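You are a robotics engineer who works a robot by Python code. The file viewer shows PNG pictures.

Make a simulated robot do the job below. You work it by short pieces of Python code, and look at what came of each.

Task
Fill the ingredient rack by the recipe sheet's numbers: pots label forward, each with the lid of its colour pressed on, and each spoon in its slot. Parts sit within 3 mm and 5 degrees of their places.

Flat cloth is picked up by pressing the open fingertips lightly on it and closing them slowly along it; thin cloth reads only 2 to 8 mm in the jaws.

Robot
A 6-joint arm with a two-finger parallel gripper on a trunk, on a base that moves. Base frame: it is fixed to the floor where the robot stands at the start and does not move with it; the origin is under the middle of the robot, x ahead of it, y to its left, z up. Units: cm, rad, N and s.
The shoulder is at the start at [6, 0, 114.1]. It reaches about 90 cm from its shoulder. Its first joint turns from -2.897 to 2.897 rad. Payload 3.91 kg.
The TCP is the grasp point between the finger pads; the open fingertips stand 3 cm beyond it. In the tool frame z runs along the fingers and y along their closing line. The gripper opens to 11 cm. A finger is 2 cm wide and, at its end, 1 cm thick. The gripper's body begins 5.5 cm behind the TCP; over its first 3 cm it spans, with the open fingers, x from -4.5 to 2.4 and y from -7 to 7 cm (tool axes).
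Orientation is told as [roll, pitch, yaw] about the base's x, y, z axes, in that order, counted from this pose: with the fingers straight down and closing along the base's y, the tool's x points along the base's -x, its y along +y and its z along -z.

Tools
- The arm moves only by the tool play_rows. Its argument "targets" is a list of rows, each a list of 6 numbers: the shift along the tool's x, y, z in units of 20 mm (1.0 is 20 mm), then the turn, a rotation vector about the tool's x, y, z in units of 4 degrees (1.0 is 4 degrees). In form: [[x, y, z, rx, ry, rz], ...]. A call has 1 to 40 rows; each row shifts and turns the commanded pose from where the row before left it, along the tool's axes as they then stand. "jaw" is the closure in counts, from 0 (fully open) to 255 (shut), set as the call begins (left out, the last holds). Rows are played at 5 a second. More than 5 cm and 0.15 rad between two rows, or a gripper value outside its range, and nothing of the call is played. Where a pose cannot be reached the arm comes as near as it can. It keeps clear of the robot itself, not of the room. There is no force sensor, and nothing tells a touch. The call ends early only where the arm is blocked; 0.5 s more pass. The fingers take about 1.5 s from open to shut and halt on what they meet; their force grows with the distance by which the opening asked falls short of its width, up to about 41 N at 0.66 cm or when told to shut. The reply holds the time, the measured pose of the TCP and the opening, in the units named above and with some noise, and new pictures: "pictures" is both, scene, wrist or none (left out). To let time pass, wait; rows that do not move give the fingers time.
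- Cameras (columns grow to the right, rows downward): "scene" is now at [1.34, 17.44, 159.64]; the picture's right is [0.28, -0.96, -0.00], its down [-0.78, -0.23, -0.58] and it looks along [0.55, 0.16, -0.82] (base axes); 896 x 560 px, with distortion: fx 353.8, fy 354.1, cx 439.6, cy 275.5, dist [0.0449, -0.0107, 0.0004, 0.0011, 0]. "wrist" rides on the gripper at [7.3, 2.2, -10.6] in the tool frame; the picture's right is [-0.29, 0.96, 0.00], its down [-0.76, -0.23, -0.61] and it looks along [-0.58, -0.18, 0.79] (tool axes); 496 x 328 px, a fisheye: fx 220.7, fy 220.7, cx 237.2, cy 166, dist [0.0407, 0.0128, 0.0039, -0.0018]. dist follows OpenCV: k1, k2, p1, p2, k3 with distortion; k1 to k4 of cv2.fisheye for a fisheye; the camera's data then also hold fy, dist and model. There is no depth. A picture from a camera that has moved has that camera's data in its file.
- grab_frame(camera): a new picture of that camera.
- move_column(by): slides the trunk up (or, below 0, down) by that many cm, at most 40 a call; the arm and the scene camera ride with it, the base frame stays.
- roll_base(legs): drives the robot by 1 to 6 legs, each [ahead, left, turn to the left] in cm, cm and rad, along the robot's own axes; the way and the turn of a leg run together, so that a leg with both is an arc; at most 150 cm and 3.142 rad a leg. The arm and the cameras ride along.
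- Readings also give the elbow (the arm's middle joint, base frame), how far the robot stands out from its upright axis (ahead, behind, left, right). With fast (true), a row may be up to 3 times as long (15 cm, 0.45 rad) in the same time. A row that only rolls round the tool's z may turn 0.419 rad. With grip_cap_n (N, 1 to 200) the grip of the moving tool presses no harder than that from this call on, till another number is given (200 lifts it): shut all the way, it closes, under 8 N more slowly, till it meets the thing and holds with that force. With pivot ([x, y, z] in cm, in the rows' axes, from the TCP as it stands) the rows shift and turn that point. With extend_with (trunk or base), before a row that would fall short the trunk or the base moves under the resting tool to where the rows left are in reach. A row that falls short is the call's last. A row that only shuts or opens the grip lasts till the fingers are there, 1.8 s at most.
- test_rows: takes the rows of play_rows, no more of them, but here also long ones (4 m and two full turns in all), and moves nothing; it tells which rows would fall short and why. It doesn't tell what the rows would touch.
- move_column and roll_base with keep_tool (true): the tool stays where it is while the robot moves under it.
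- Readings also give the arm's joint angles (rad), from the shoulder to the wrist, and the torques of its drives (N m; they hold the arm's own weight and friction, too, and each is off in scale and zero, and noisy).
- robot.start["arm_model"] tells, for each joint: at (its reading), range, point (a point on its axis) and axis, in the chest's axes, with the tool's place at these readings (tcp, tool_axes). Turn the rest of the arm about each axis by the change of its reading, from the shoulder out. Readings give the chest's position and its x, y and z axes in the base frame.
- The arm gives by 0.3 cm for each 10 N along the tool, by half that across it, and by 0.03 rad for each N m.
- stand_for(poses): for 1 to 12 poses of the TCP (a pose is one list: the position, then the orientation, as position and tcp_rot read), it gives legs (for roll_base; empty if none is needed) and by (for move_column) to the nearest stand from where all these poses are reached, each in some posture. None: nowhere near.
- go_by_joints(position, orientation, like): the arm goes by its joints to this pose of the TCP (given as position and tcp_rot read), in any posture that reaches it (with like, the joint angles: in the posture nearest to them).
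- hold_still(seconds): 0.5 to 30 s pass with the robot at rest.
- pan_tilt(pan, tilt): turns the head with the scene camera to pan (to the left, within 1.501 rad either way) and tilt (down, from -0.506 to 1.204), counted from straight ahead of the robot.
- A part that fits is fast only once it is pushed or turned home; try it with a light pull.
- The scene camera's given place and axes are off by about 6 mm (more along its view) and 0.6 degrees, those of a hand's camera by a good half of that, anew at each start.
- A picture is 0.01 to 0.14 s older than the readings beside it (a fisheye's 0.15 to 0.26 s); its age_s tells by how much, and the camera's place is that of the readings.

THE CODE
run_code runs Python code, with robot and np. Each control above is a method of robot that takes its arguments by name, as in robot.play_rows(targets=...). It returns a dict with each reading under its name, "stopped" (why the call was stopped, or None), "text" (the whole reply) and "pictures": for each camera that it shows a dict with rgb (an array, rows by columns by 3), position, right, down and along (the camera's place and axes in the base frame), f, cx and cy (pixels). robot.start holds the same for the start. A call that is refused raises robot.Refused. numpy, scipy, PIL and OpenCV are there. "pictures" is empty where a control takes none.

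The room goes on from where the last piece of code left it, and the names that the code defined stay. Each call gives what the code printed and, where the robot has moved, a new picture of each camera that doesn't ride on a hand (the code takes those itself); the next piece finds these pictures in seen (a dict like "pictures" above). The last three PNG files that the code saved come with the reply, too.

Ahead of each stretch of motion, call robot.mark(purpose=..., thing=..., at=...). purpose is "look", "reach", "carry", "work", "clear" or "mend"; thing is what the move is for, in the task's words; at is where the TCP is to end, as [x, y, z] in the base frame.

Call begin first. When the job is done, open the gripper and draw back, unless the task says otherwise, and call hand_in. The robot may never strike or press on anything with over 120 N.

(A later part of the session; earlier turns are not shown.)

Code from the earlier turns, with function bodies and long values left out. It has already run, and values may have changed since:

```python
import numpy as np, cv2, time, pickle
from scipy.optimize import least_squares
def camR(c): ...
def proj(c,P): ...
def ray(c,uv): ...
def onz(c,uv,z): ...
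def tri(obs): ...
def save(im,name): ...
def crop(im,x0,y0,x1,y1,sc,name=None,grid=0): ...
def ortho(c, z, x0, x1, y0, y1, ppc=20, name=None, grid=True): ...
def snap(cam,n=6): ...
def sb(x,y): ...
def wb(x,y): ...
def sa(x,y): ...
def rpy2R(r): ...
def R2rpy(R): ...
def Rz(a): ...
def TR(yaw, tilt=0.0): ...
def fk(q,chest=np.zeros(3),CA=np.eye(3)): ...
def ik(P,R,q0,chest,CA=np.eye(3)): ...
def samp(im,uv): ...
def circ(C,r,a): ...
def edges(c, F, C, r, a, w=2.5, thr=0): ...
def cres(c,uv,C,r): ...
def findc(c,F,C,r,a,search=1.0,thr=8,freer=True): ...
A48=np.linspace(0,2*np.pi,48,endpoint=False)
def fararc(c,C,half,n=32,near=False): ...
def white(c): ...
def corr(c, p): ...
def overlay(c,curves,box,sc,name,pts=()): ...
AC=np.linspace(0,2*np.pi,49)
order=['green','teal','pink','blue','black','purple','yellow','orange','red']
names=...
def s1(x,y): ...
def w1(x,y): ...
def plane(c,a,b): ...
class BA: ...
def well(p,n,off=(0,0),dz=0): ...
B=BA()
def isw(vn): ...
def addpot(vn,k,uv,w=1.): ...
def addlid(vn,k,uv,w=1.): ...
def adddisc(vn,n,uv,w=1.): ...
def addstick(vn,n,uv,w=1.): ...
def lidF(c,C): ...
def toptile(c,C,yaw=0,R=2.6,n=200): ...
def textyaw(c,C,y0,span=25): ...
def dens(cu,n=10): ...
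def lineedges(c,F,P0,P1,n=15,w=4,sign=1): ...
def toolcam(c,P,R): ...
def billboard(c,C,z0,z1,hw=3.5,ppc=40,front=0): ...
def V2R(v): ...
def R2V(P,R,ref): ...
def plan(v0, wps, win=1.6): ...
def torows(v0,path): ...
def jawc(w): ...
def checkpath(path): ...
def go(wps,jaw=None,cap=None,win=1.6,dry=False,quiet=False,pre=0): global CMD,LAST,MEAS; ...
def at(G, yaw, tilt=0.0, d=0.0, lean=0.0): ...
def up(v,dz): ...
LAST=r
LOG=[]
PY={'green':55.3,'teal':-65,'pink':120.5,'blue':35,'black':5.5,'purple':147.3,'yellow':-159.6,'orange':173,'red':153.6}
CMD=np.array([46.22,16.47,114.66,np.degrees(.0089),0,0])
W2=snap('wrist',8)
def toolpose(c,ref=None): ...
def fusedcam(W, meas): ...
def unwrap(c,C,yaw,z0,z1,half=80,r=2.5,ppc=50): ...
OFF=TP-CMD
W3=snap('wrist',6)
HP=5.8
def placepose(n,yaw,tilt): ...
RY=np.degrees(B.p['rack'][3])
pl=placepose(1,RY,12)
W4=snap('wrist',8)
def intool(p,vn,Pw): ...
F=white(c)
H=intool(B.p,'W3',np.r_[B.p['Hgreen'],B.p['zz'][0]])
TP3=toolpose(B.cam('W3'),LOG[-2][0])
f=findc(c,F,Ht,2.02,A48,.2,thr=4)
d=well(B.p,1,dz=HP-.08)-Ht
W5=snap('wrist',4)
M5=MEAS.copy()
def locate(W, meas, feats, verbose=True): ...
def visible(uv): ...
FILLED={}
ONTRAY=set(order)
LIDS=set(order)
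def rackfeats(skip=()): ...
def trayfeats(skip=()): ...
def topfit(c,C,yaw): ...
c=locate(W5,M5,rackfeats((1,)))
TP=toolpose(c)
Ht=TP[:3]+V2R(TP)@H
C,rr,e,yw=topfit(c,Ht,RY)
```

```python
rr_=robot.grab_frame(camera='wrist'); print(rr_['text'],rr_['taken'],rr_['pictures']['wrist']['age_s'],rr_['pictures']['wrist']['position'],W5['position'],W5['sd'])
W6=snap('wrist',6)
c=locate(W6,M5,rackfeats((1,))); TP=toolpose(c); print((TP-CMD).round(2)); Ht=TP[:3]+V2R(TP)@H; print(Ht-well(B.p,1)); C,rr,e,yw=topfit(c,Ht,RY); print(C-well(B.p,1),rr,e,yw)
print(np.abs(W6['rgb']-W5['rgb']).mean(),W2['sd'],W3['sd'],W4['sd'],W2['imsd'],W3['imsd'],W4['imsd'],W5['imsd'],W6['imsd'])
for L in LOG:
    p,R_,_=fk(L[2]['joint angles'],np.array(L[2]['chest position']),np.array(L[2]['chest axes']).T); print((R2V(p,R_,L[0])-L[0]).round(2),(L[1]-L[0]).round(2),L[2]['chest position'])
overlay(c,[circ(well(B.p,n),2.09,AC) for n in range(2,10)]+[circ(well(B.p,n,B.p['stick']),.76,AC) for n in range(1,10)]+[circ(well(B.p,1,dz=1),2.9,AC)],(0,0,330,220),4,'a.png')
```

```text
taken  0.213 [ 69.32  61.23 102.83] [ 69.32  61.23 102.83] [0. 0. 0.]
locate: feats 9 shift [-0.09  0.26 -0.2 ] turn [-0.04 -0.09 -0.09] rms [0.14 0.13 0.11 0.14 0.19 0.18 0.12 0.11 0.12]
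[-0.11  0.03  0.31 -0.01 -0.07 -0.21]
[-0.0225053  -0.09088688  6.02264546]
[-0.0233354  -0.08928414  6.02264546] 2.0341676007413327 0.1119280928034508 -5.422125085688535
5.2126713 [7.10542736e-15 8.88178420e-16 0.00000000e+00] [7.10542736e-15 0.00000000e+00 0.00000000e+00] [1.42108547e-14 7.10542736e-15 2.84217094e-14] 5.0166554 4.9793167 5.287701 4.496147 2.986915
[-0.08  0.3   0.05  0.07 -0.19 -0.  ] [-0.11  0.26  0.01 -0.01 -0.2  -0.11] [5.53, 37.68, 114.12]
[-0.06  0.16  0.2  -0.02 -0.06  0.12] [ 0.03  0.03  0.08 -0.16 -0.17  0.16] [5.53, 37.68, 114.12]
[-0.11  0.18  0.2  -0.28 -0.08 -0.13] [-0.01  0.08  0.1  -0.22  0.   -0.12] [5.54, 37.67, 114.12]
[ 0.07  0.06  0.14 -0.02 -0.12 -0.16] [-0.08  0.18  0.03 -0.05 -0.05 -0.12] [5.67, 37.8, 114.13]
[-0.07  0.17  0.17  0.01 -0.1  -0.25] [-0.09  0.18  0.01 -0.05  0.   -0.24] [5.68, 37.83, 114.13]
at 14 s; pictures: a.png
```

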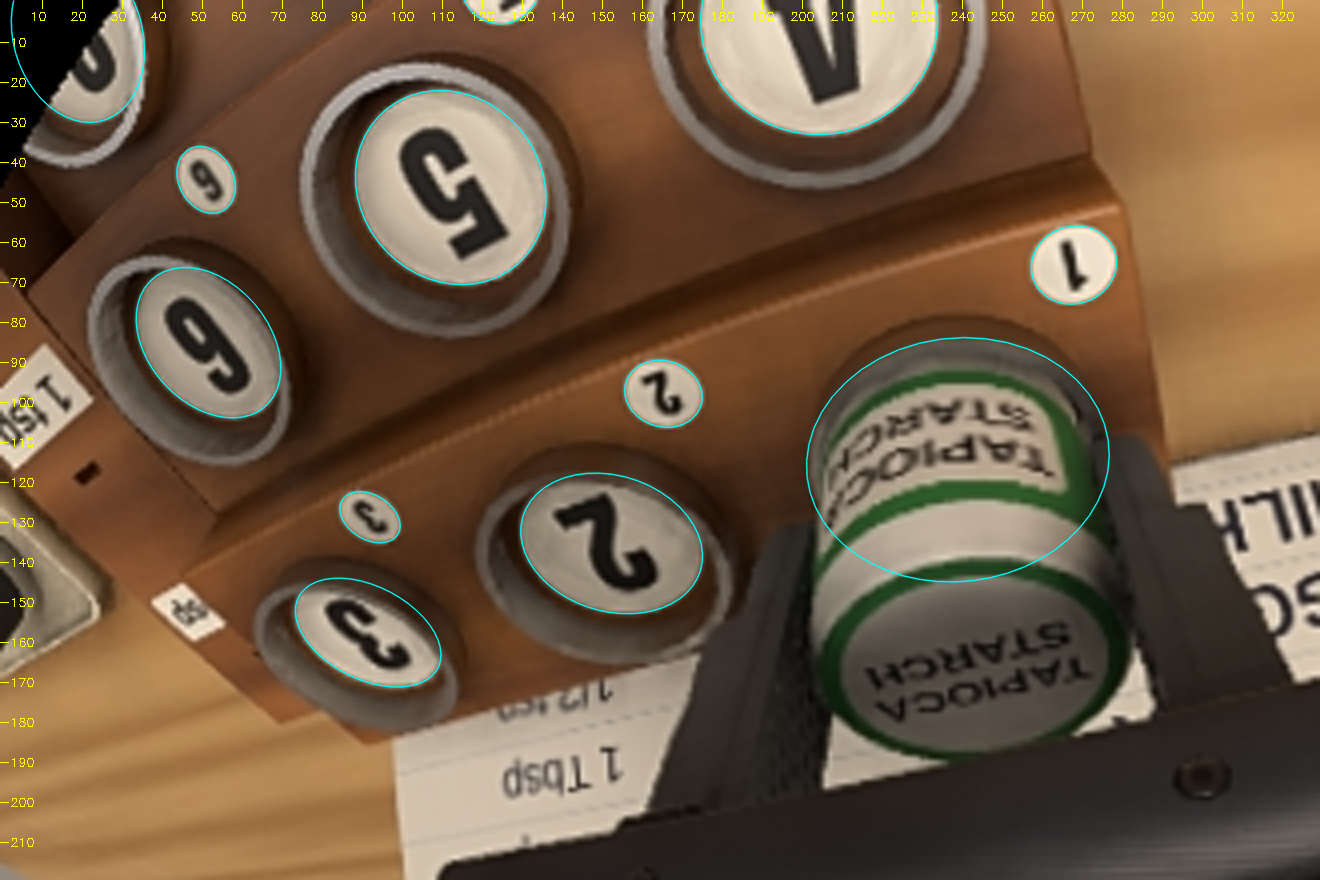

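```python
robot.mark(purpose='clear',thing='tapioca starch pot',at=up(CMD,5)[:3].round(1).tolist())
go([],jaw=jawc(6.4))
W7=snap('wrist',6); M7=MEAS.copy()
c=locate(W7,M7,rackfeats((1,))); TP=toolpose(c); print((TP-CMD).round(2)); Ht=TP[:3]+V2R(TP)@H; print(Ht-well(B.p,1))
for hz in(5.7,5.8,5.9,6.0,6.1):
    C,rr,e,yw=topfit(c,well(B.p,1,dz=hz),RY); print(C-well(B.p,1),rr,e,yw)
crop(W7['rgb'],130,50,350,210,5,'a.png')
```

```text
t 15.1 rows 1 cmd [78.47, 58.21, 93.95, -4.71, 12.26, 0.06] meas-cmd [-0.06, 0.12, 0.19, 0.06, -0.05, -0.01] w 6.43 tq [0.1, -25.59, 0.42, -7.72, -0.04, -0.15, 0.12]
locate: feats 9 shift [-0.08  0.03 -0.05] turn [ 0.01 -0.05  0.  ] rms [0.17 0.12 0.13 0.12 0.11 0.14 0.11 0.11 0.12]
[-0.16 -0.    0.17  0.05 -0.08  0.04]
[-0.06846124 -0.12546713  5.88616404]
[ 0.06975971 -0.06966625  5.7       ] 2.0538693442386777 0.12842184664930975 -4.922125085688535
[-0.04605415 -0.03664135  5.8       ] 2.0302058990841254 0.11679017993967733 -4.922125085688535
[-1.57574535e-01 -4.44026237e-03  5.90000000e+00] 2.006790845136726 0.11544663316155482 -4.922125085688535
[-0.27070517  0.02694172  6.        ] 1.984226495757133 0.11705270176540004 -4.922125085688535
[-0.38307073  0.05951791  6.1       ] 1.961301025026599 0.11170099472646838 -4.922125085688535
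at 15 s; pictures: scene, a.png
```

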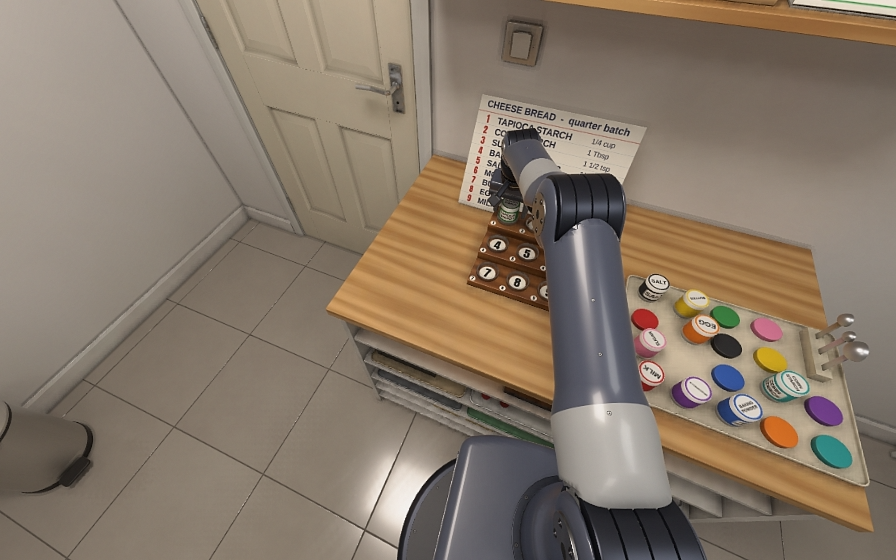

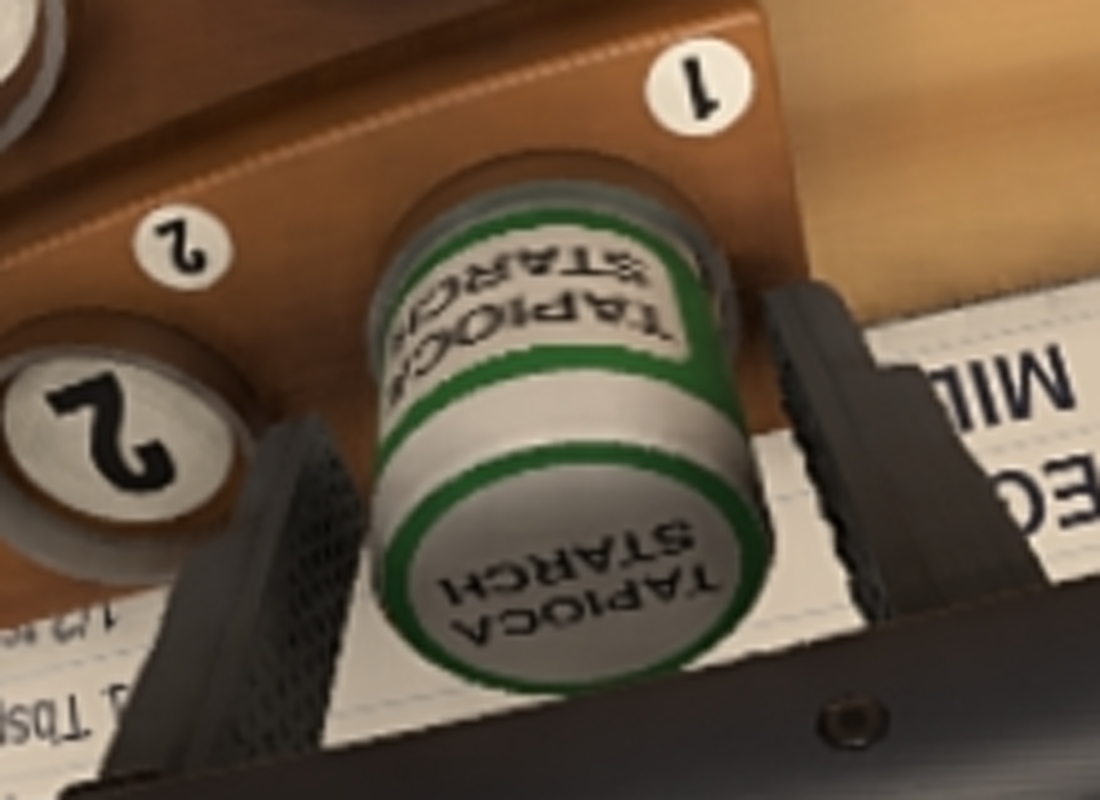

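```python
FILLED[1]=well(B.p,1,dz=HP)+[-.05,-.04,0]
SA=snap('scene',6)
OFF=np.array([-.08,.07,.08,0,-.15,-.05])
def still(): pass
def reach_pot(k,yaw,tilt=0.,rise=6.,zc=None):
    global GP,GY,GT,OFF,TP,PC,PYAW
    GY,GT=yaw,tilt; GP=at(np.r_[B.p['P'+k],B.p['zz'][0]-1.9],yaw,tilt,1.1)
    robot.mark(purpose='reach',thing=names[k]+' pot',at=GP[:3].round(1).tolist())
    a=up(CMD,rise)
    if zc: a[2]=max(a[2],zc)
    b=up(GP-OFF,9.5); h=up(GP-OFF,5.3)
    go([(a,3),(b,4.7),(h,2.2),(up(h,-.05),.05)],jaw=jawc(6.4))
    W=snap('wrist',5); c=locate(W,MEAS,trayfeats()); TP=toolpose(c); OFF=TP-CMD
    PC,rr,e,PYAW=topfit(c,np.r_[B.p['P'+k],B.p['zz'][0]],PY[k])
    print('OFF',OFF.round(2),'pot d',(PC[:2]-B.p['P'+k]).round(2),round(rr,3),round(e,2),'yaw',PYAW,PY[k])
    VIEWS.append(('hover',k,W,MEAS.copy(),c))
    im=overlay(c,[circ(PC,2.02,AC)],(60,0,420,230),2.5,None); t=toptile(c,PC,PYAW,n=575); cv2.line(t,(0,287),(575,287),(255,0,0),1)
    save(np.hstack([im,t]),'a.png')
VIEWS=[]
reach_pot('teal',PY['teal'])
```

```text
t 20.3 rows 21 cmd [51.76, -3.91, 92.43, -68.3, 0.15, 0.05] meas-cmd [-0.14, 0.14, 0.06, -0.05, -0.09, -0.05] w 6.43 tq [-0.36, -23.16, 0.36, -6.27, 0.02, 0.0, 0.2]
locate: feats 6 shift [-0.03  0.16  0.1 ] turn [-0.05  0.03  0.04] rms [0.33 0.28 0.16 0.21 0.27 0.22]
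OFF [-0.15  0.02  0.   -0.03 -0.1  -0.18] pot d [0.   0.02] 2.035 0.12 yaw -67.8 -68.3
at 20 s; pictures: scene, a.png
```

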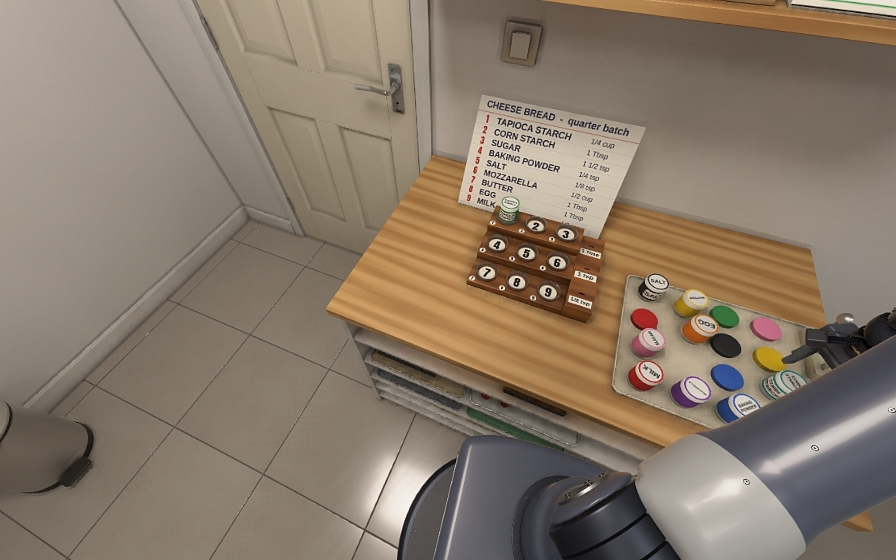

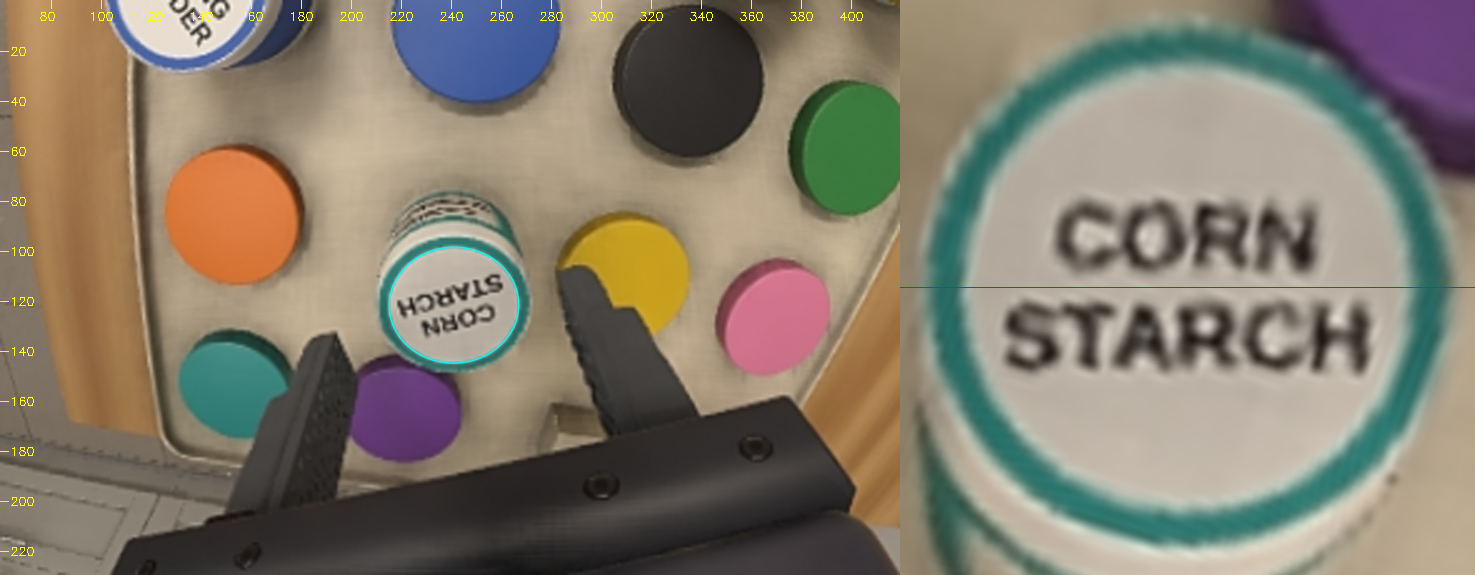

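```python
def grip_pot(k):
    global H,DY,OFF,GTm,UPT
    g=at(np.r_[PC[:2],B.p['zz'][0]-1.9],GY,GT,1.1)
    go([(g-OFF,1.8)],quiet=True); go([],jaw=255,cap=25)
    assert 4.7<LAST['gripper_width']<5.1
    ONTRAY.discard(k); W=snap('wrist',4); c=locate(W,MEAS,trayfeats()); TP=toolpose(c); OFF=TP-CMD
    C,rr,e,yw=topfit(c,np.r_[PC[:2],B.p['zz'][0]],PYAW); H=V2R(TP).T@(C-TP[:3]); UPT=V2R(TP).T@np.array([0,0,1.]); DY=(PYAW+yw)/2-TP[3]; GTm=TP[4:].copy()
    print('grip OFF',OFF.round(2),'H',H.round(2),round(rr,3),round(e,2),'yaw',yw,'DY',round(DY,2)); VIEWS.append(('grip',k,W,MEAS.copy(),c))
def potpose(n,yaw):
    v=np.r_[0,0,0,yaw,GTm]; v[:3]=well(B.p,n,dz=HP)-V2R(v)@H; return v
def carry_pot(k,n,yaw_near,zc=None):
    global OFF,PLY
    RY=np.degrees(B.p['rack'][3]); PLY=RY-DY; PLY+=360*np.round((yaw_near-PLY)/360); pl=potpose(n,PLY)
    robot.mark(purpose='carry',thing=names[k]+' pot to place %d'%n,at=pl[:3].round(1).tolist())
    a=up(CMD,9); b=up(pl-OFF,5); h=up(pl-OFF,2.1)
    if zc: a[2]=max(a[2],zc[0]); b[2]=max(b[2],zc[1])
    go([(a,3),(b,4.7),(h,2.),(up(h,-.05),.05)])
    W=snap('wrist',5); c=locate(W,MEAS,rackfeats((n,))); TP=toolpose(c); OFF=TP-CMD
    Ht=TP[:3]+V2R(TP)@H; C,rr,e,yw=topfit(c,Ht,RY)
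    print('OFF',OFF.round(2),'pot-well',(Ht-well(B.p,n,dz=HP)).round(2),'slip',(C-Ht).round(2),round(rr,3),round(e,2),'yaw',round(yw,2),round(TP[3]+DY,2),'w',LAST['gripper_width'])
    VIEWS.append(('over',k,W,MEAS.copy(),c))
    overlay(c,[circ(well(B.p,n,dz=1),2.9,AC)],(60,0,420,230),2.5,'a.png')
    return np.linalg.norm(C-Ht),e
def set_pot(k,n):
    global OFF
    pl=potpose(n,PLY)-OFF
    go([(up(pl,1.4),1.),(up(pl,-.12),1.)],quiet=True)
    robot.mark(purpose='clear',thing=names[k]+' pot',at=up(CMD,6)[:3].round(1).tolist())
    go([],jaw=jawc(6.4))
    W=snap('wrist',5); c=locate(W,MEAS,rackfeats((n,))); TP=toolpose(c); OFF=TP-CMD; RY=np.degrees(B.p['rack'][3])
    C,rr,e,yw=topfit(c,well(B.p,n,dz=HP),RY); FILLED[n]=C
    print('SET',k,n,'off',(C-well(B.p,n,dz=HP)).round(2),'r',round(rr,3),round(e,2),'yaw err',round(yw-RY,2),'OFF',OFF.round(2)); VIEWS.append(('set',k,W,MEAS.copy(),c))
    crop(W['rgb'],60,0,420,230,2.5,'b.png')
    assert np.linalg.norm(C-well(B.p,n,dz=HP))<.25 and abs(rr-2.03)<.04
grip_pot('teal'); carry_pot('teal',2,0)
```

```text
t 22.9 rows 1 cmd [51.83, -3.83, 87.26, -68.27, 0.1, 0.18] meas-cmd [0.01, 0.29, 0.11, 0.04, -0.16, 0.17] w 4.87 tq [0.69, -22.55, 0.48, -5.35, 0.02, 0.29, 0.09]
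locate: feats 6 shift [-0.11  0.15  0.07] turn [0.03 0.02 0.04] rms [0.42 0.19 0.2  0.2  0.16 0.2 ]
grip OFF [-0.03  0.07  0.1  -0.05 -0.17  0.04] H [-0.02  0.01 -0.7 ] 2.034 0.1 yaw -68.3 DY 0.27
t 27.7 rows 20 cmd [78.08, 50.26, 95.98, -5.02, 0.1, 0.18] meas-cmd [-0.03, 0.08, -0.12, 0.15, 0.02, 0.05] w 4.87 tq [-0.06, -26.86, 0.44, -7.58, 0.11, 0.04, 0.12]
locate: feats 7 shift [ 0.06  0.1  -0.04] turn [-0.01  0.04  0.03] rms [0.12 0.12 0.16 0.1  0.14 0.09 0.1 ]
OFF [-0.01  0.19  0.03  0.15 -0.01 -0.02] pot-well [0.01 0.12 1.98] slip [ 0. -0.  0.] 2.038 0.1 yaw -5.04 -4.6 w 4.87
at 28 s; pictures: scene, a.png
```

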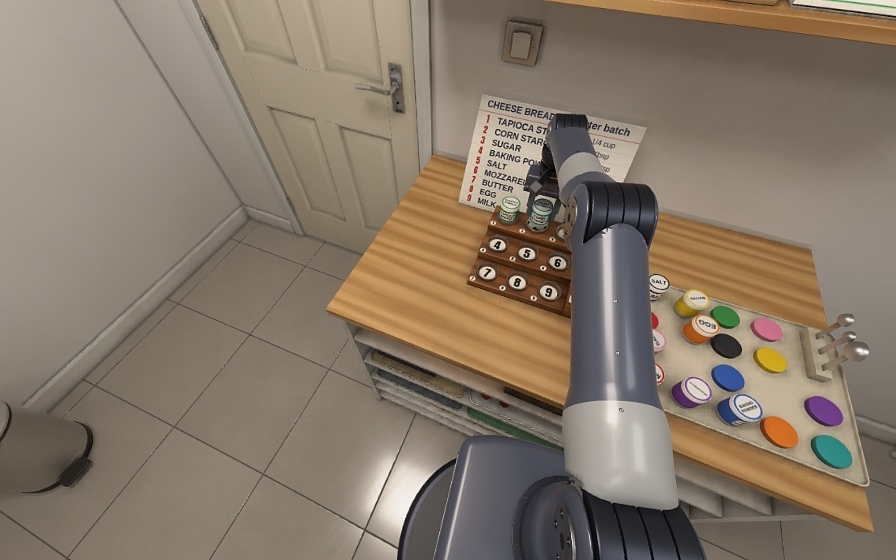

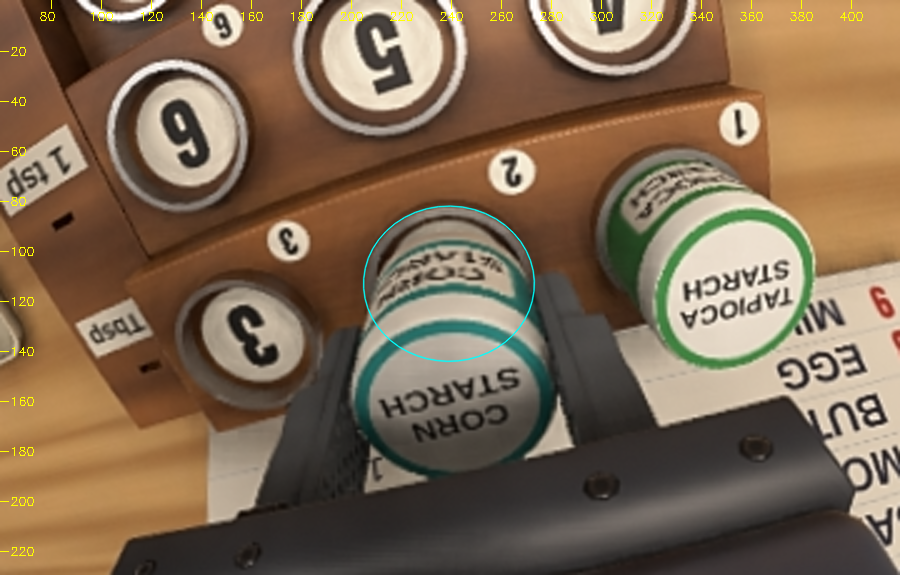

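```python
set_pot('teal',2)
T=B.cam('T')
for uv in[(326,99),(341,114),(349,114),(362,128),(376,147),(140,167),(148,162),(122,202)]:
    d=ray(T,uv); print(uv,(T['position']+d*(0.95-T['position'][0])/d[0]).round(2))
def clear(C,yaw,others,w=6.4,th=1.8):
    out=9
    for o in others:
        d=Rz(-np.radians(yaw))[:2,:2]@(np.array(o[:2])-C[:2]); x,y=np.abs(d)
        out=min(out,np.hypot(max(x-1,0),max(y-w/2-th,w/2-y,0))-2.5)
    return out
rem=list(order[2:])
for k in order[2:]:
    rem.remove(k); print(k,[(dy,round(PY[k]+dy),round(clear(B.p['P'+k],PY[k]+dy,[B.p['P'+j] for j in rem]),1)) for dy in(-40,-30,-20,-10,0,20,35)])
```

```text
t 29.5 rows 1 cmd [78.06, 50.14, 93.88, -5.21, -0.06, 0.23] meas-cmd [-0.09, 0.16, -0.12, -0.23, 0.06, -0.12] w 6.41 tq [0.13, -26.48, 0.44, -7.88, -0.01, 0.15, 0.13]
locate: feats 7 shift [-0.14  0.06  0.01] turn [ 0.01 -0.02 -0.01] rms [0.13 0.17 0.1  0.13 0.15 0.11 0.13]
SET teal 2 off [-0.04 -0.05  0.  ] r 2.038 0.11 yaw err -0.5 OFF [-0.14 -0.03 -0.09 -0.22  0.03 -0.14]
(326, 99) [0.95 6.48 2.98]
(341, 114) [0.95 6.55 0.45]
(349, 114) [0.95 6.99 0.24]
(362, 128) [ 0.95  6.98 -1.51]
(376, 147) [ 0.95  6.85 -3.31]
(140, 167) [ 0.95 -7.01  0.3 ]
(148, 162) [ 0.95 -6.45  0.66]
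(122, 202) [ 0.95 -7.   -3.05]
pink [(-40, 80, np.float64(0.5)), (-30, 90, np.float64(0.4)), (-20, 100, np.float64(0.4)), (-10, 110, np.float64(0.8)), (0, 120, np.float64(1.5)), (20, 140, np.float64(3.1)), (35, 156, np.float64(4.1))]
blue [(-40, -5, np.float64(0.9)), (-30, 5, np.float64(0.8)), (-20, 15, np.float64(1.0)), (-10, 25, np.float64(1.5)), (0, 35, np.float64(2.2)), (20, 55, np.float64(3.8)), (35, 70, np.float64(4.7))]
black [(-40, -34, np.float64(0.9)), (-30, -24, np.float64(0.8)), (-20, -14, np.float64(0.9)), (-10, -4, np.float64(0.8)), (0, 6, np.float64(1.0)), (20, 26, np.float64(2.2)), (35, 40, np.float64(3.4))]
purple [(-40, 107, np.float64(4.2)), (-30, 117, np.float64(3.5)), (-20, 127, np.float64(2.7)), (-10, 137, np.float64(1.9)), (0, 147, np.float64(1.2)), (20, 167, np.float64(0.8)), (35, 182, np.float64(0.8))]
yellow [(-40, -200, np.float64(2.3)), (-30, -190, np.float64(2.9)), (-20, -180, np.float64(3.5)), (-10, -170, np.float64(4.1)), (0, -160, np.float64(3.5)), (20, -140, np.float64(2.4)), (35, -125, np.float64(1.3))]
orange [(-40, 133, 9), (-30, 143, 9), (-20, 153, 9), (-10, 163, 9), (0, 173, 9), (20, 193, 9), (35, 208, 9)]
red [(-40, 114, 9), (-30, 124, 9), (-20, 134, 9), (-10, 144, 9), (0, 154, 9), (20, 174, 9), (35, 189, 9)]
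at 30 s; pictures: scene, b.png
```

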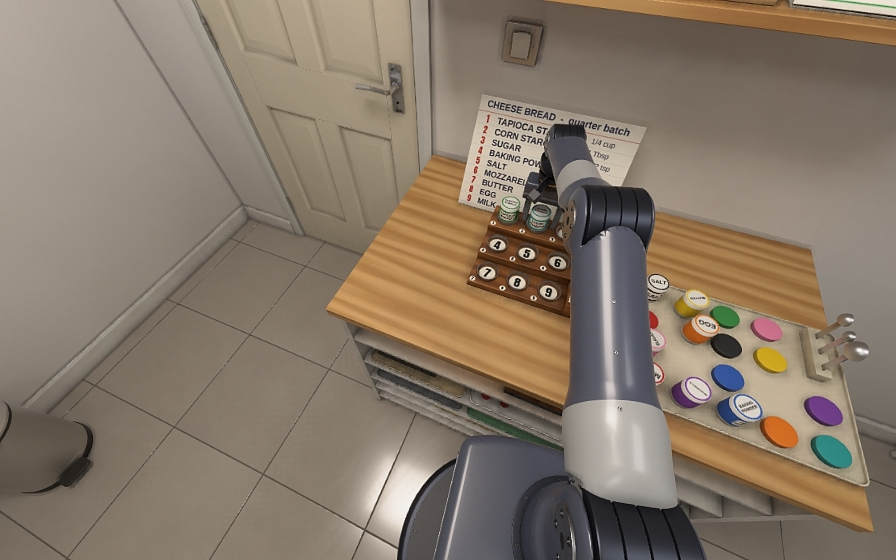

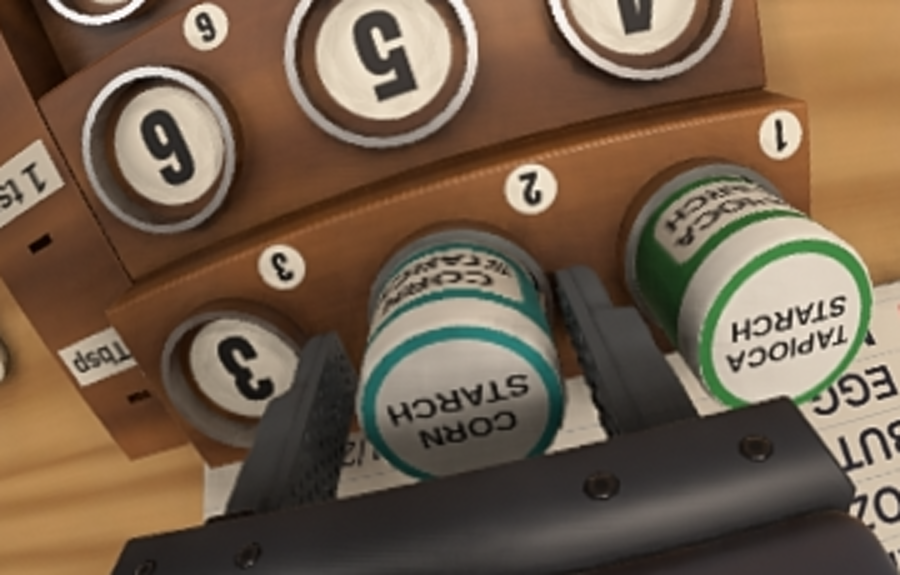

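```python
OFF=np.array([-.08,.08,.03,0,-.1,0])
reach_pot('pink',82,rise=6.5)
```

```text
t 33.9 rows 18 cmd [53.46, 21.36, 92.48, 82.0, 0.1, 0.0] meas-cmd [-0.12, 0.14, 0.06, -0.01, 0.24, 0.06] w 6.41 tq [-0.31, -18.12, 0.4, -4.94, -0.03, 0.01, 0.18]
locate: feats 6 shift [ 0.01 -0.05 -0.15] turn [ 0.18 -0.05 -0.04] rms [0.2  0.18 0.28 0.19 0.22 0.23]
OFF [-0.21 -0.06  0.05  0.   -0.08  0.01] pot d [0.   0.01] 2.045 0.14 yaw 120.75 120.5
at 34 s; pictures: scene, a.png
```

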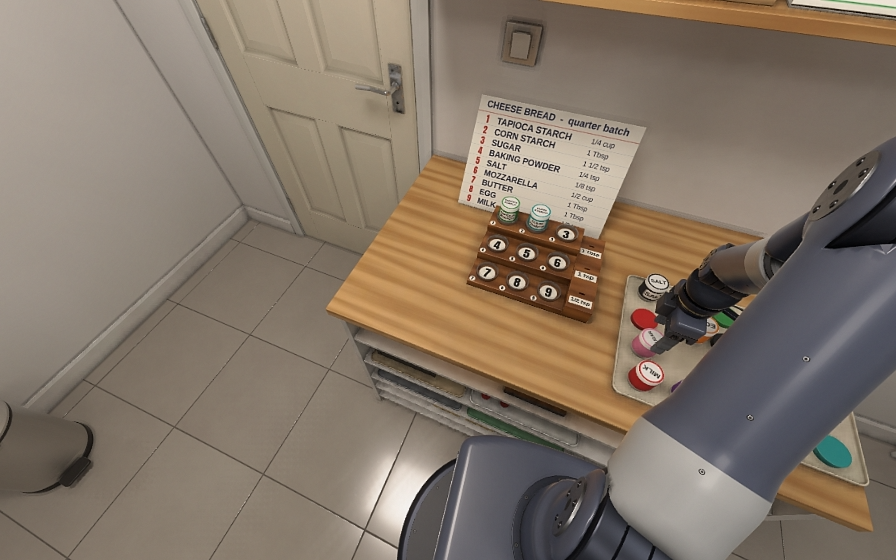

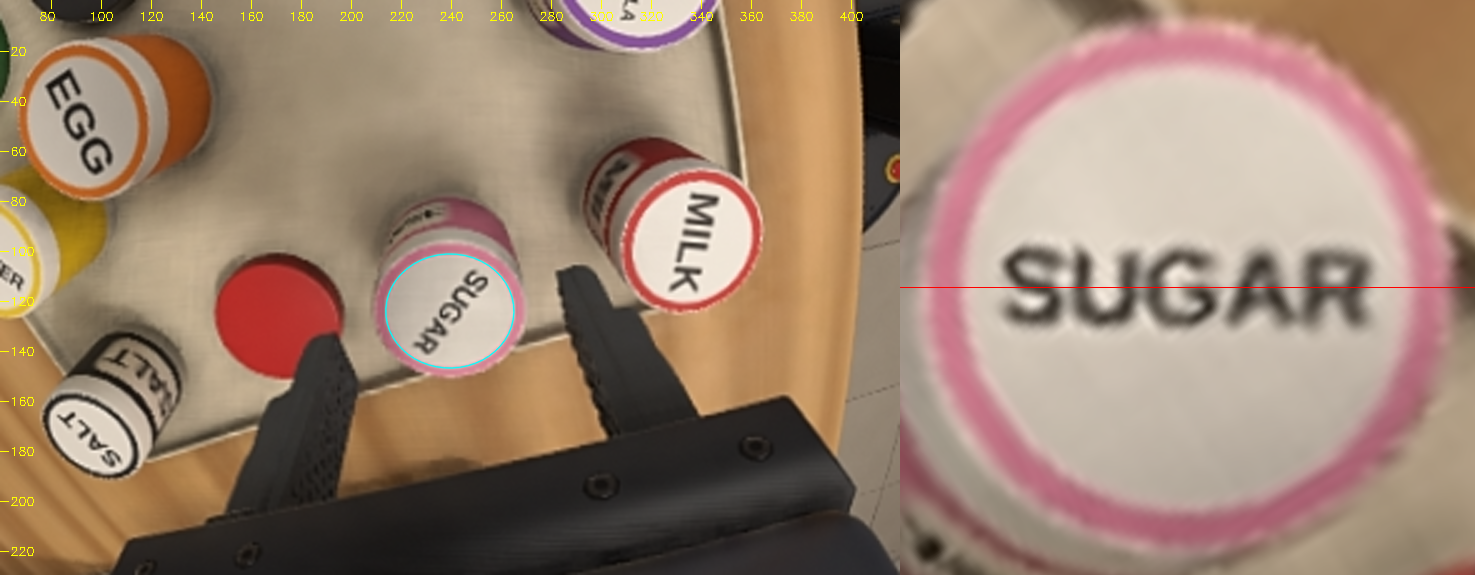

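```python
grip_pot('pink'); carry_pot('pink',3,-45)
```

```text
t 36.3 rows 1 cmd [53.6, 21.51, 87.21, 82.0, 0.08, -0.01] meas-cmd [0.06, 0.21, 0.0, -0.01, 0.27, 0.06] w 4.86 tq [0.77, -18.1, 0.31, -3.95, 0.0, 0.18, 0.11]
locate: feats 5 shift [-0.02 -0.03 -0.13] turn [ 0.19 -0.02 -0.03] rms [0.28 0.17 0.25 0.27 0.29]
grip OFF [-0.06  0.04  0.01  0.01  0.01 -0.07] H [ 0.09  0.01 -0.84] 2.046 0.15 yaw 119.5 DY 38.12
t 41.8 rows 23 cmd [77.53, 42.25, 95.93, -42.92, 0.08, -0.01] meas-cmd [-0.1, 0.09, -0.05, -0.05, 0.15, 0.01] w 4.86 tq [0.16, -25.49, 0.25, -7.89, 0.11, 0.12, 0.1]
locate: feats 4 shift [-0.06  0.06 -0.04] turn [-0.01 -0.04 -0.02] rms [0.13 0.12 0.11 0.09]
OFF [-0.09  0.02  0.04 -0.01  0.06  0.03] pot-well [-0.03 -0.02  2.08] slip [-0. -0.  0.] 2.048 0.13 yaw -5.29 -4.81 w 4.86
at 42 s; pictures: scene, a.png
```

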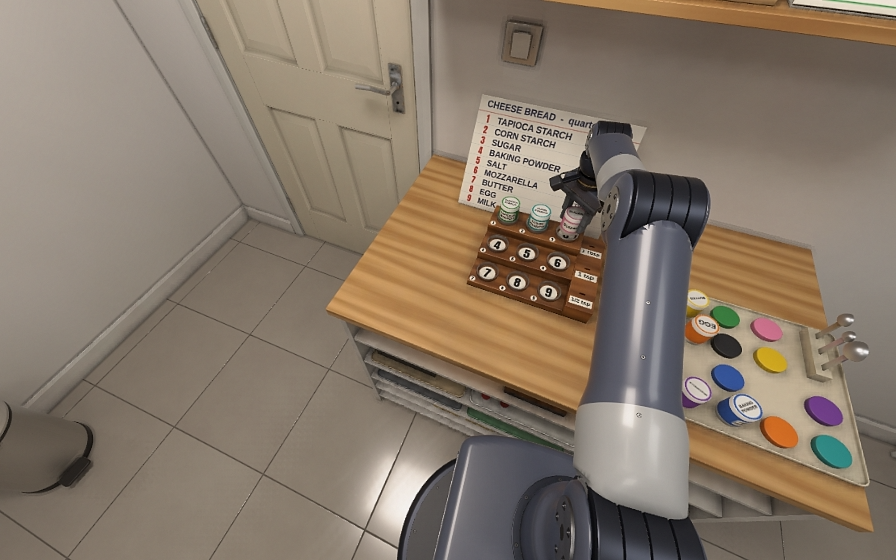

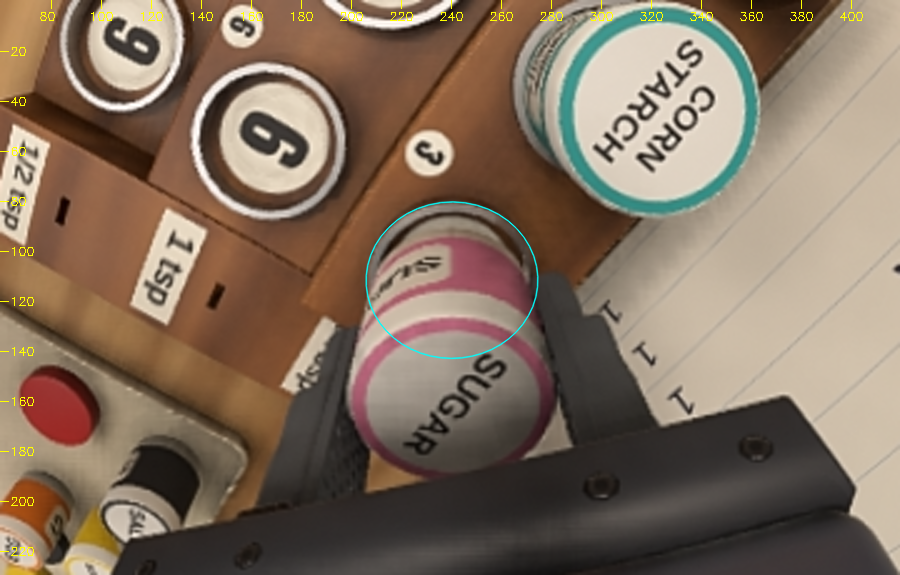

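```python
set_pot('pink',3)
OFF=np.array([-.1,.05,.03,0,-.05,0])
reach_pot('blue',35,rise=6.5)
```

```text
t 43.4 rows 1 cmd [77.56, 42.28, 93.73, -42.9, 0.03, -0.1] meas-cmd [-0.13, 0.14, -0.03, -0.07, 0.08, 0.1] w 6.37 tq [-0.09, -26.12, 0.38, -7.19, 0.04, 0.03, 0.15]
locate: feats 4 shift [-0.08  0.2   0.03] turn [-0.09 -0.05 -0.02] rms [0.13 0.11 0.13 0.13]
SET pink 3 off [-0.07 -0.03  0.  ] r 2.041 0.16 yaw err -0.25 OFF [-0.17 -0.    0.02 -0.02  0.16  0.23]
t 48.0 rows 18 cmd [43.88, 5.49, 92.48, 35.0, 0.05, 0.0] meas-cmd [-0.2, 0.17, 0.05, 0.01, 0.01, -0.11] w 6.37 tq [-0.59, -19.19, 0.3, -5.02, 0.01, 0.17, 0.21]
locate: feats 6 shift [-0.14 -0.02 -0.02] turn [ 0.04 -0.04 -0.  ] rms [0.18 0.15 0.26 0.23 0.16 0.16]
OFF [-0.17 -0.01  0.    0.04 -0.02 -0.14] pot d [-0.    0.01] 2.031 0.11 yaw 35.25 35
at 48 s; pictures: scene, b.png, a.png
```

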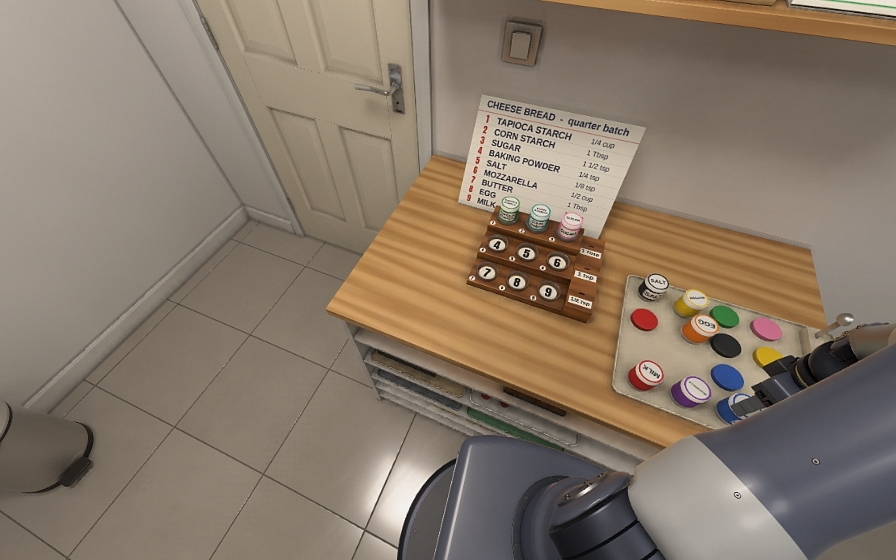

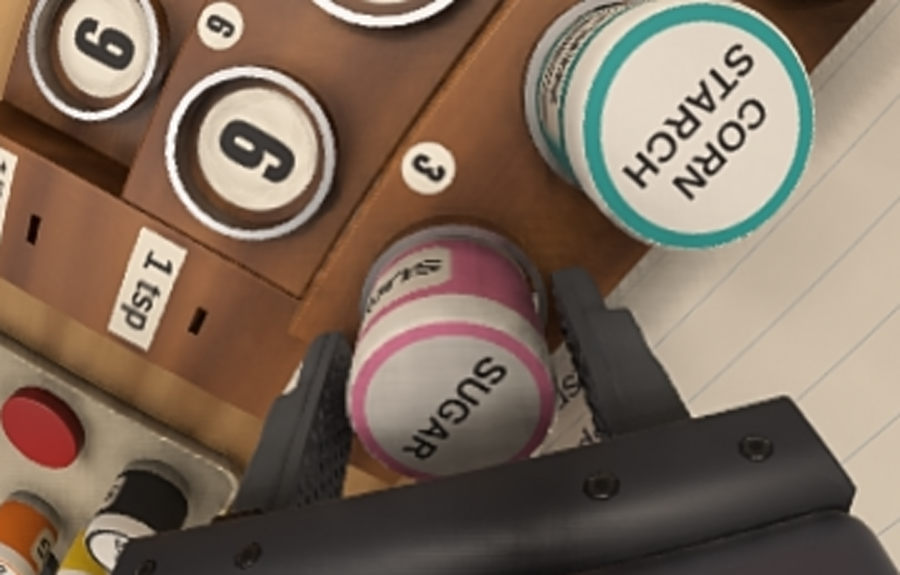

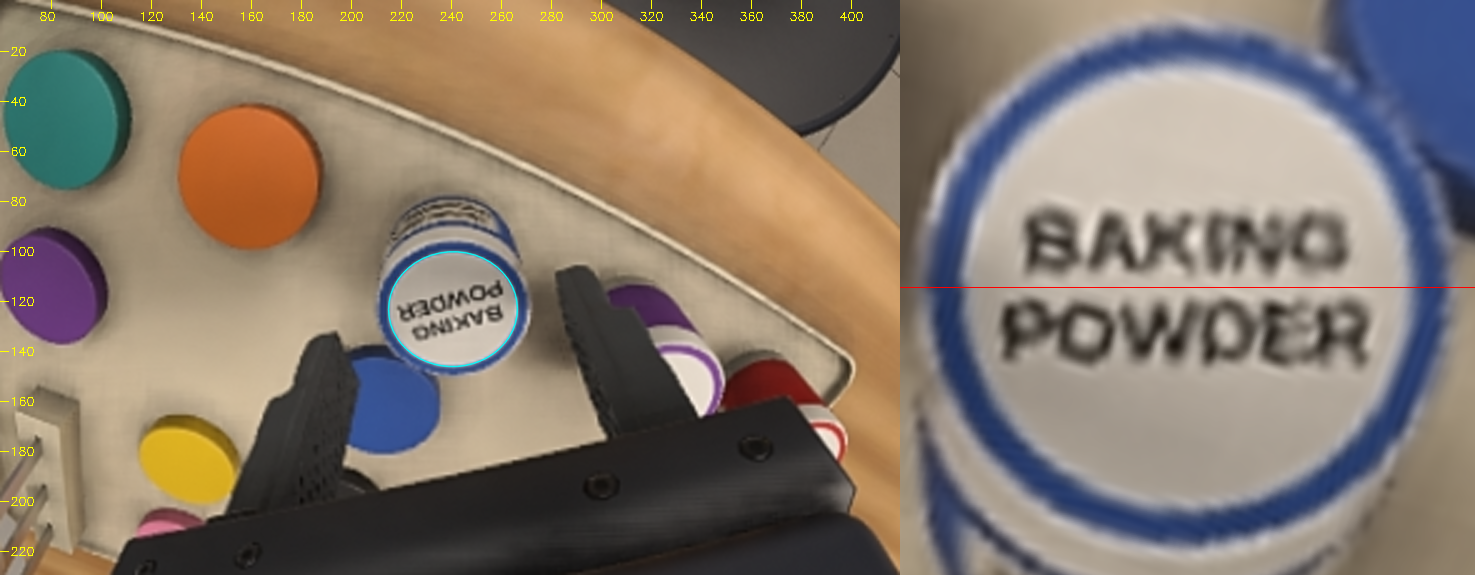

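```python
grip_pot('blue'); carry_pot('blue',4,0)
```

```text
t 50.9 rows 1 cmd [43.95, 5.56, 87.26, 34.96, 0.02, 0.14] meas-cmd [-0.18, 0.19, -0.05, 0.05, -0.02, -0.02] w 4.92 tq [0.16, -19.37, 0.37, -4.5, -0.01, -0.01, 0.1]
locate: feats 4 shift [-0.01  0.06 -0.06] turn [ 0.   -0.02  0.  ] rms [0.15 0.25 0.15 0.16]
grip OFF [-0.15  0.13  0.07  0.05 -0.1  -0.07] H [ 0.03  0.   -0.73] 2.044 0.11 yaw 35.0 DY 0.12
t 55.7 rows 20 cmd [70.95, 58.85, 93.48, -4.96, 0.02, 0.14] meas-cmd [-0.07, 0.12, 0.03, 0.2, -0.37, -0.08] w 4.92 tq [0.25, -24.95, 0.17, -7.04, 0.13, 0.08, 0.11]
locate: feats 11 shift [0.08 0.08 0.08] turn [-0.02  0.01  0.05] rms [0.13 0.11 0.16 0.13 0.1  0.12 0.15 0.11 0.13 0.12 0.12]
OFF [-0.01  0.2  -0.01  0.15 -0.34 -0.18] pot-well [0.14 0.07 1.97] slip [0.01 0.   0.  ] 2.04 0.13 yaw -5.04 -4.69 w 4.92
at 56 s; pictures: scene, a.png
```

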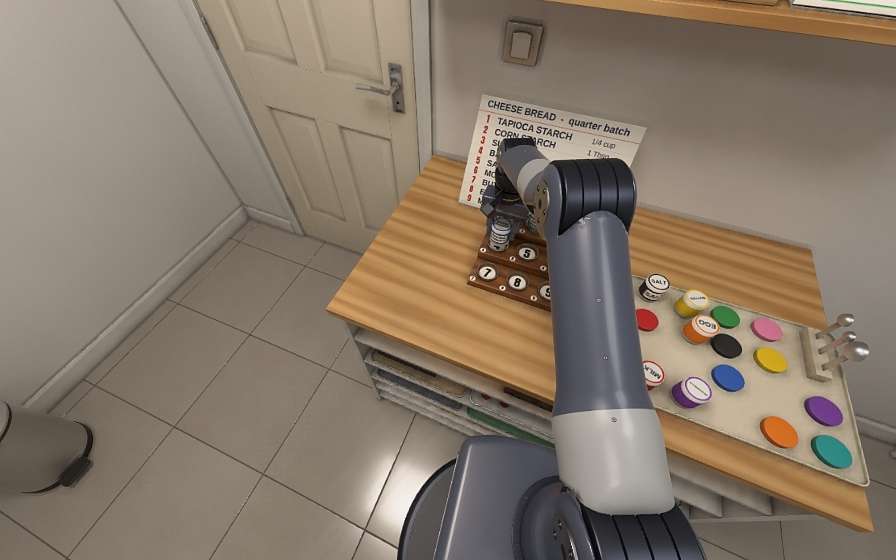

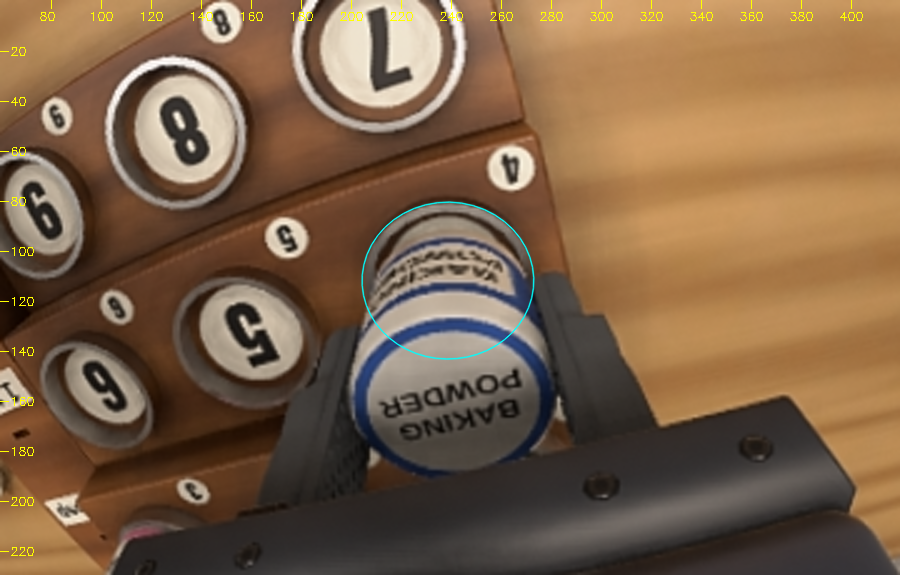

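```python
OM=np.array([-.11,.04,.02,0,-.05,-.03])
def shrink(f=.3):
    global OFF
    OFF=OM+f*(OFF-OM)
shrink(); set_pot('blue',4)
OFF=OM.copy(); reach_pot('black',36,rise=6.5)
```

```text
t 57.7 rows 1 cmd [70.88, 58.88, 91.37, -4.96, 0.06, 0.15] meas-cmd [-0.11, 0.15, 0.02, 0.2, -0.41, -0.03] w 6.41 tq [-0.36, -24.85, 0.33, -6.81, 0.01, 0.03, 0.18]
locate: feats 11 shift [-0.16  0.11  0.02] turn [-0.01 -0.07  0.02] rms [0.15 0.17 0.15 0.1  0.12 0.1  0.1  0.14 0.1  0.1  0.12]
SET blue 4 off [-0.02 -0.05  0.  ] r 2.035 0.11 yaw err -0.25 OFF [-0.05 -0.08  0.05  0.1  -0.41 -0.02]
t 61.9 rows 15 cmd [69.42, 19.87, 92.49, 36.0, 0.05, 0.03] meas-cmd [-0.09, 0.04, 0.11, -0.25, -0.16, -0.14] w 6.41 tq [0.12, -23.84, 0.38, -6.65, 0.0, 0.03, 0.12]
locate: feats 4 shift [-0.15  0.08 -0.04] turn [ 0.07  0.02 -0.04] rms [0.31 0.36 0.38 0.51]
OFF [ 0.01 -0.14  0.05 -0.14 -0.23 -0.19] pot d [ 0.   -0.03] 2.031 0.15 yaw 5.0 5.5
at 62 s; pictures: scene, b.png, a.png
```

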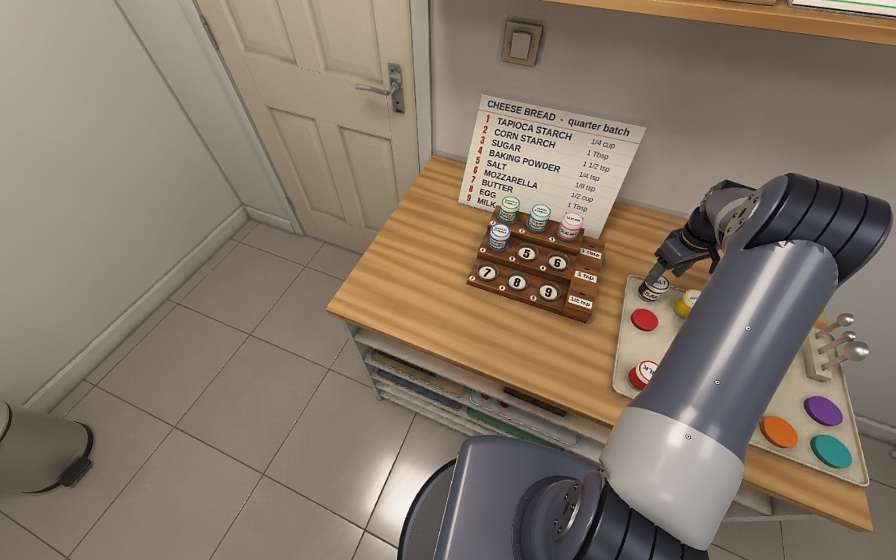

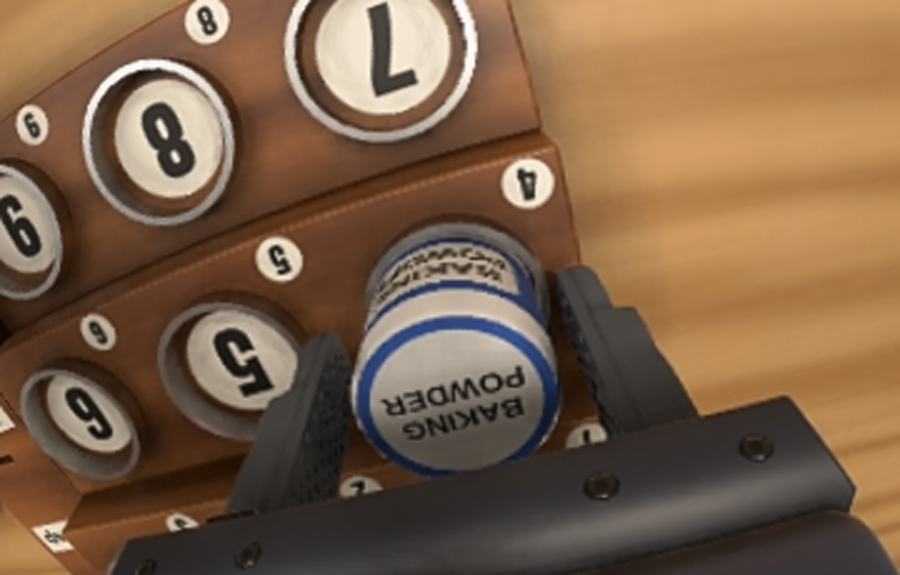

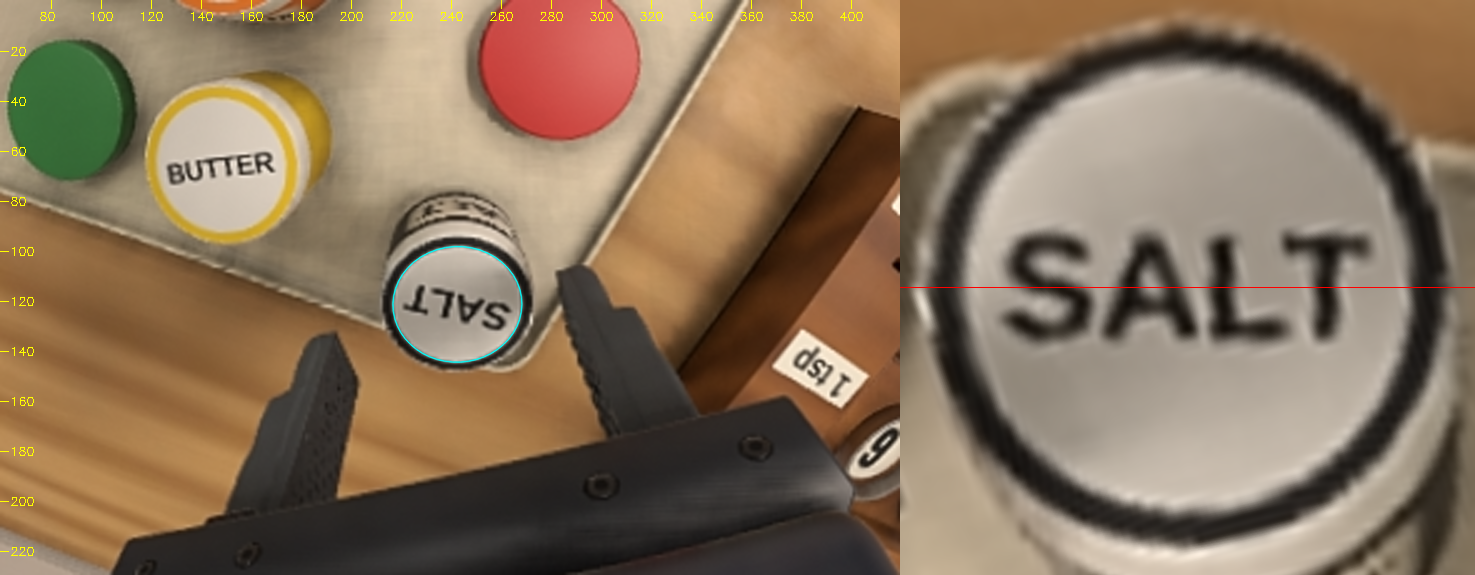

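```python
shrink(.4); grip_pot('black'); OFF=OM+[0,.1,0,0,0,0]; carry_pot('black',5,25)
```

```text
t 64.2 rows 1 cmd [69.37, 19.91, 87.23, 36.06, 0.12, 0.09] meas-cmd [-0.09, 0.26, 0.13, -0.25, -0.01, -0.32] w 4.84 tq [0.1, -23.23, 0.3, -6.51, -0.2, -0.26, 0.17]
locate: feats 2 shift [-0.15 -0.01  0.01] turn [0.03 0.01 0.13] rms [0.12 0.31]
grip OFF [-0.14  0.04  0.07 -0.31 -0.09 -0.46] H [-0.02  0.02 -0.76] 2.027 0.16 yaw 4.5 DY -31.0
t 68.0 rows 14 cmd [70.21, 50.84, 93.51, 26.21, 0.08, -0.34] meas-cmd [-0.04, 0.27, -0.09, 0.03, -0.2, -0.12] w 4.85 tq [0.22, -23.39, 0.23, -6.99, 0.08, 0.14, 0.13]
locate: feats 8 shift [-0.06  0.02 -0.14] turn [ 0.03 -0.    0.04] rms [0.11 0.12 0.11 0.12 0.12 0.12 0.15 0.15]
OFF [-0.07  0.15  0.08 -0.05 -0.31 -0.18] pot-well [0.04 0.01 2.11] slip [-0.2  -0.05  0.  ] 1.978 0.13 yaw -6.79 -4.84 w 4.85
at 68 s; pictures: scene, a.png
```

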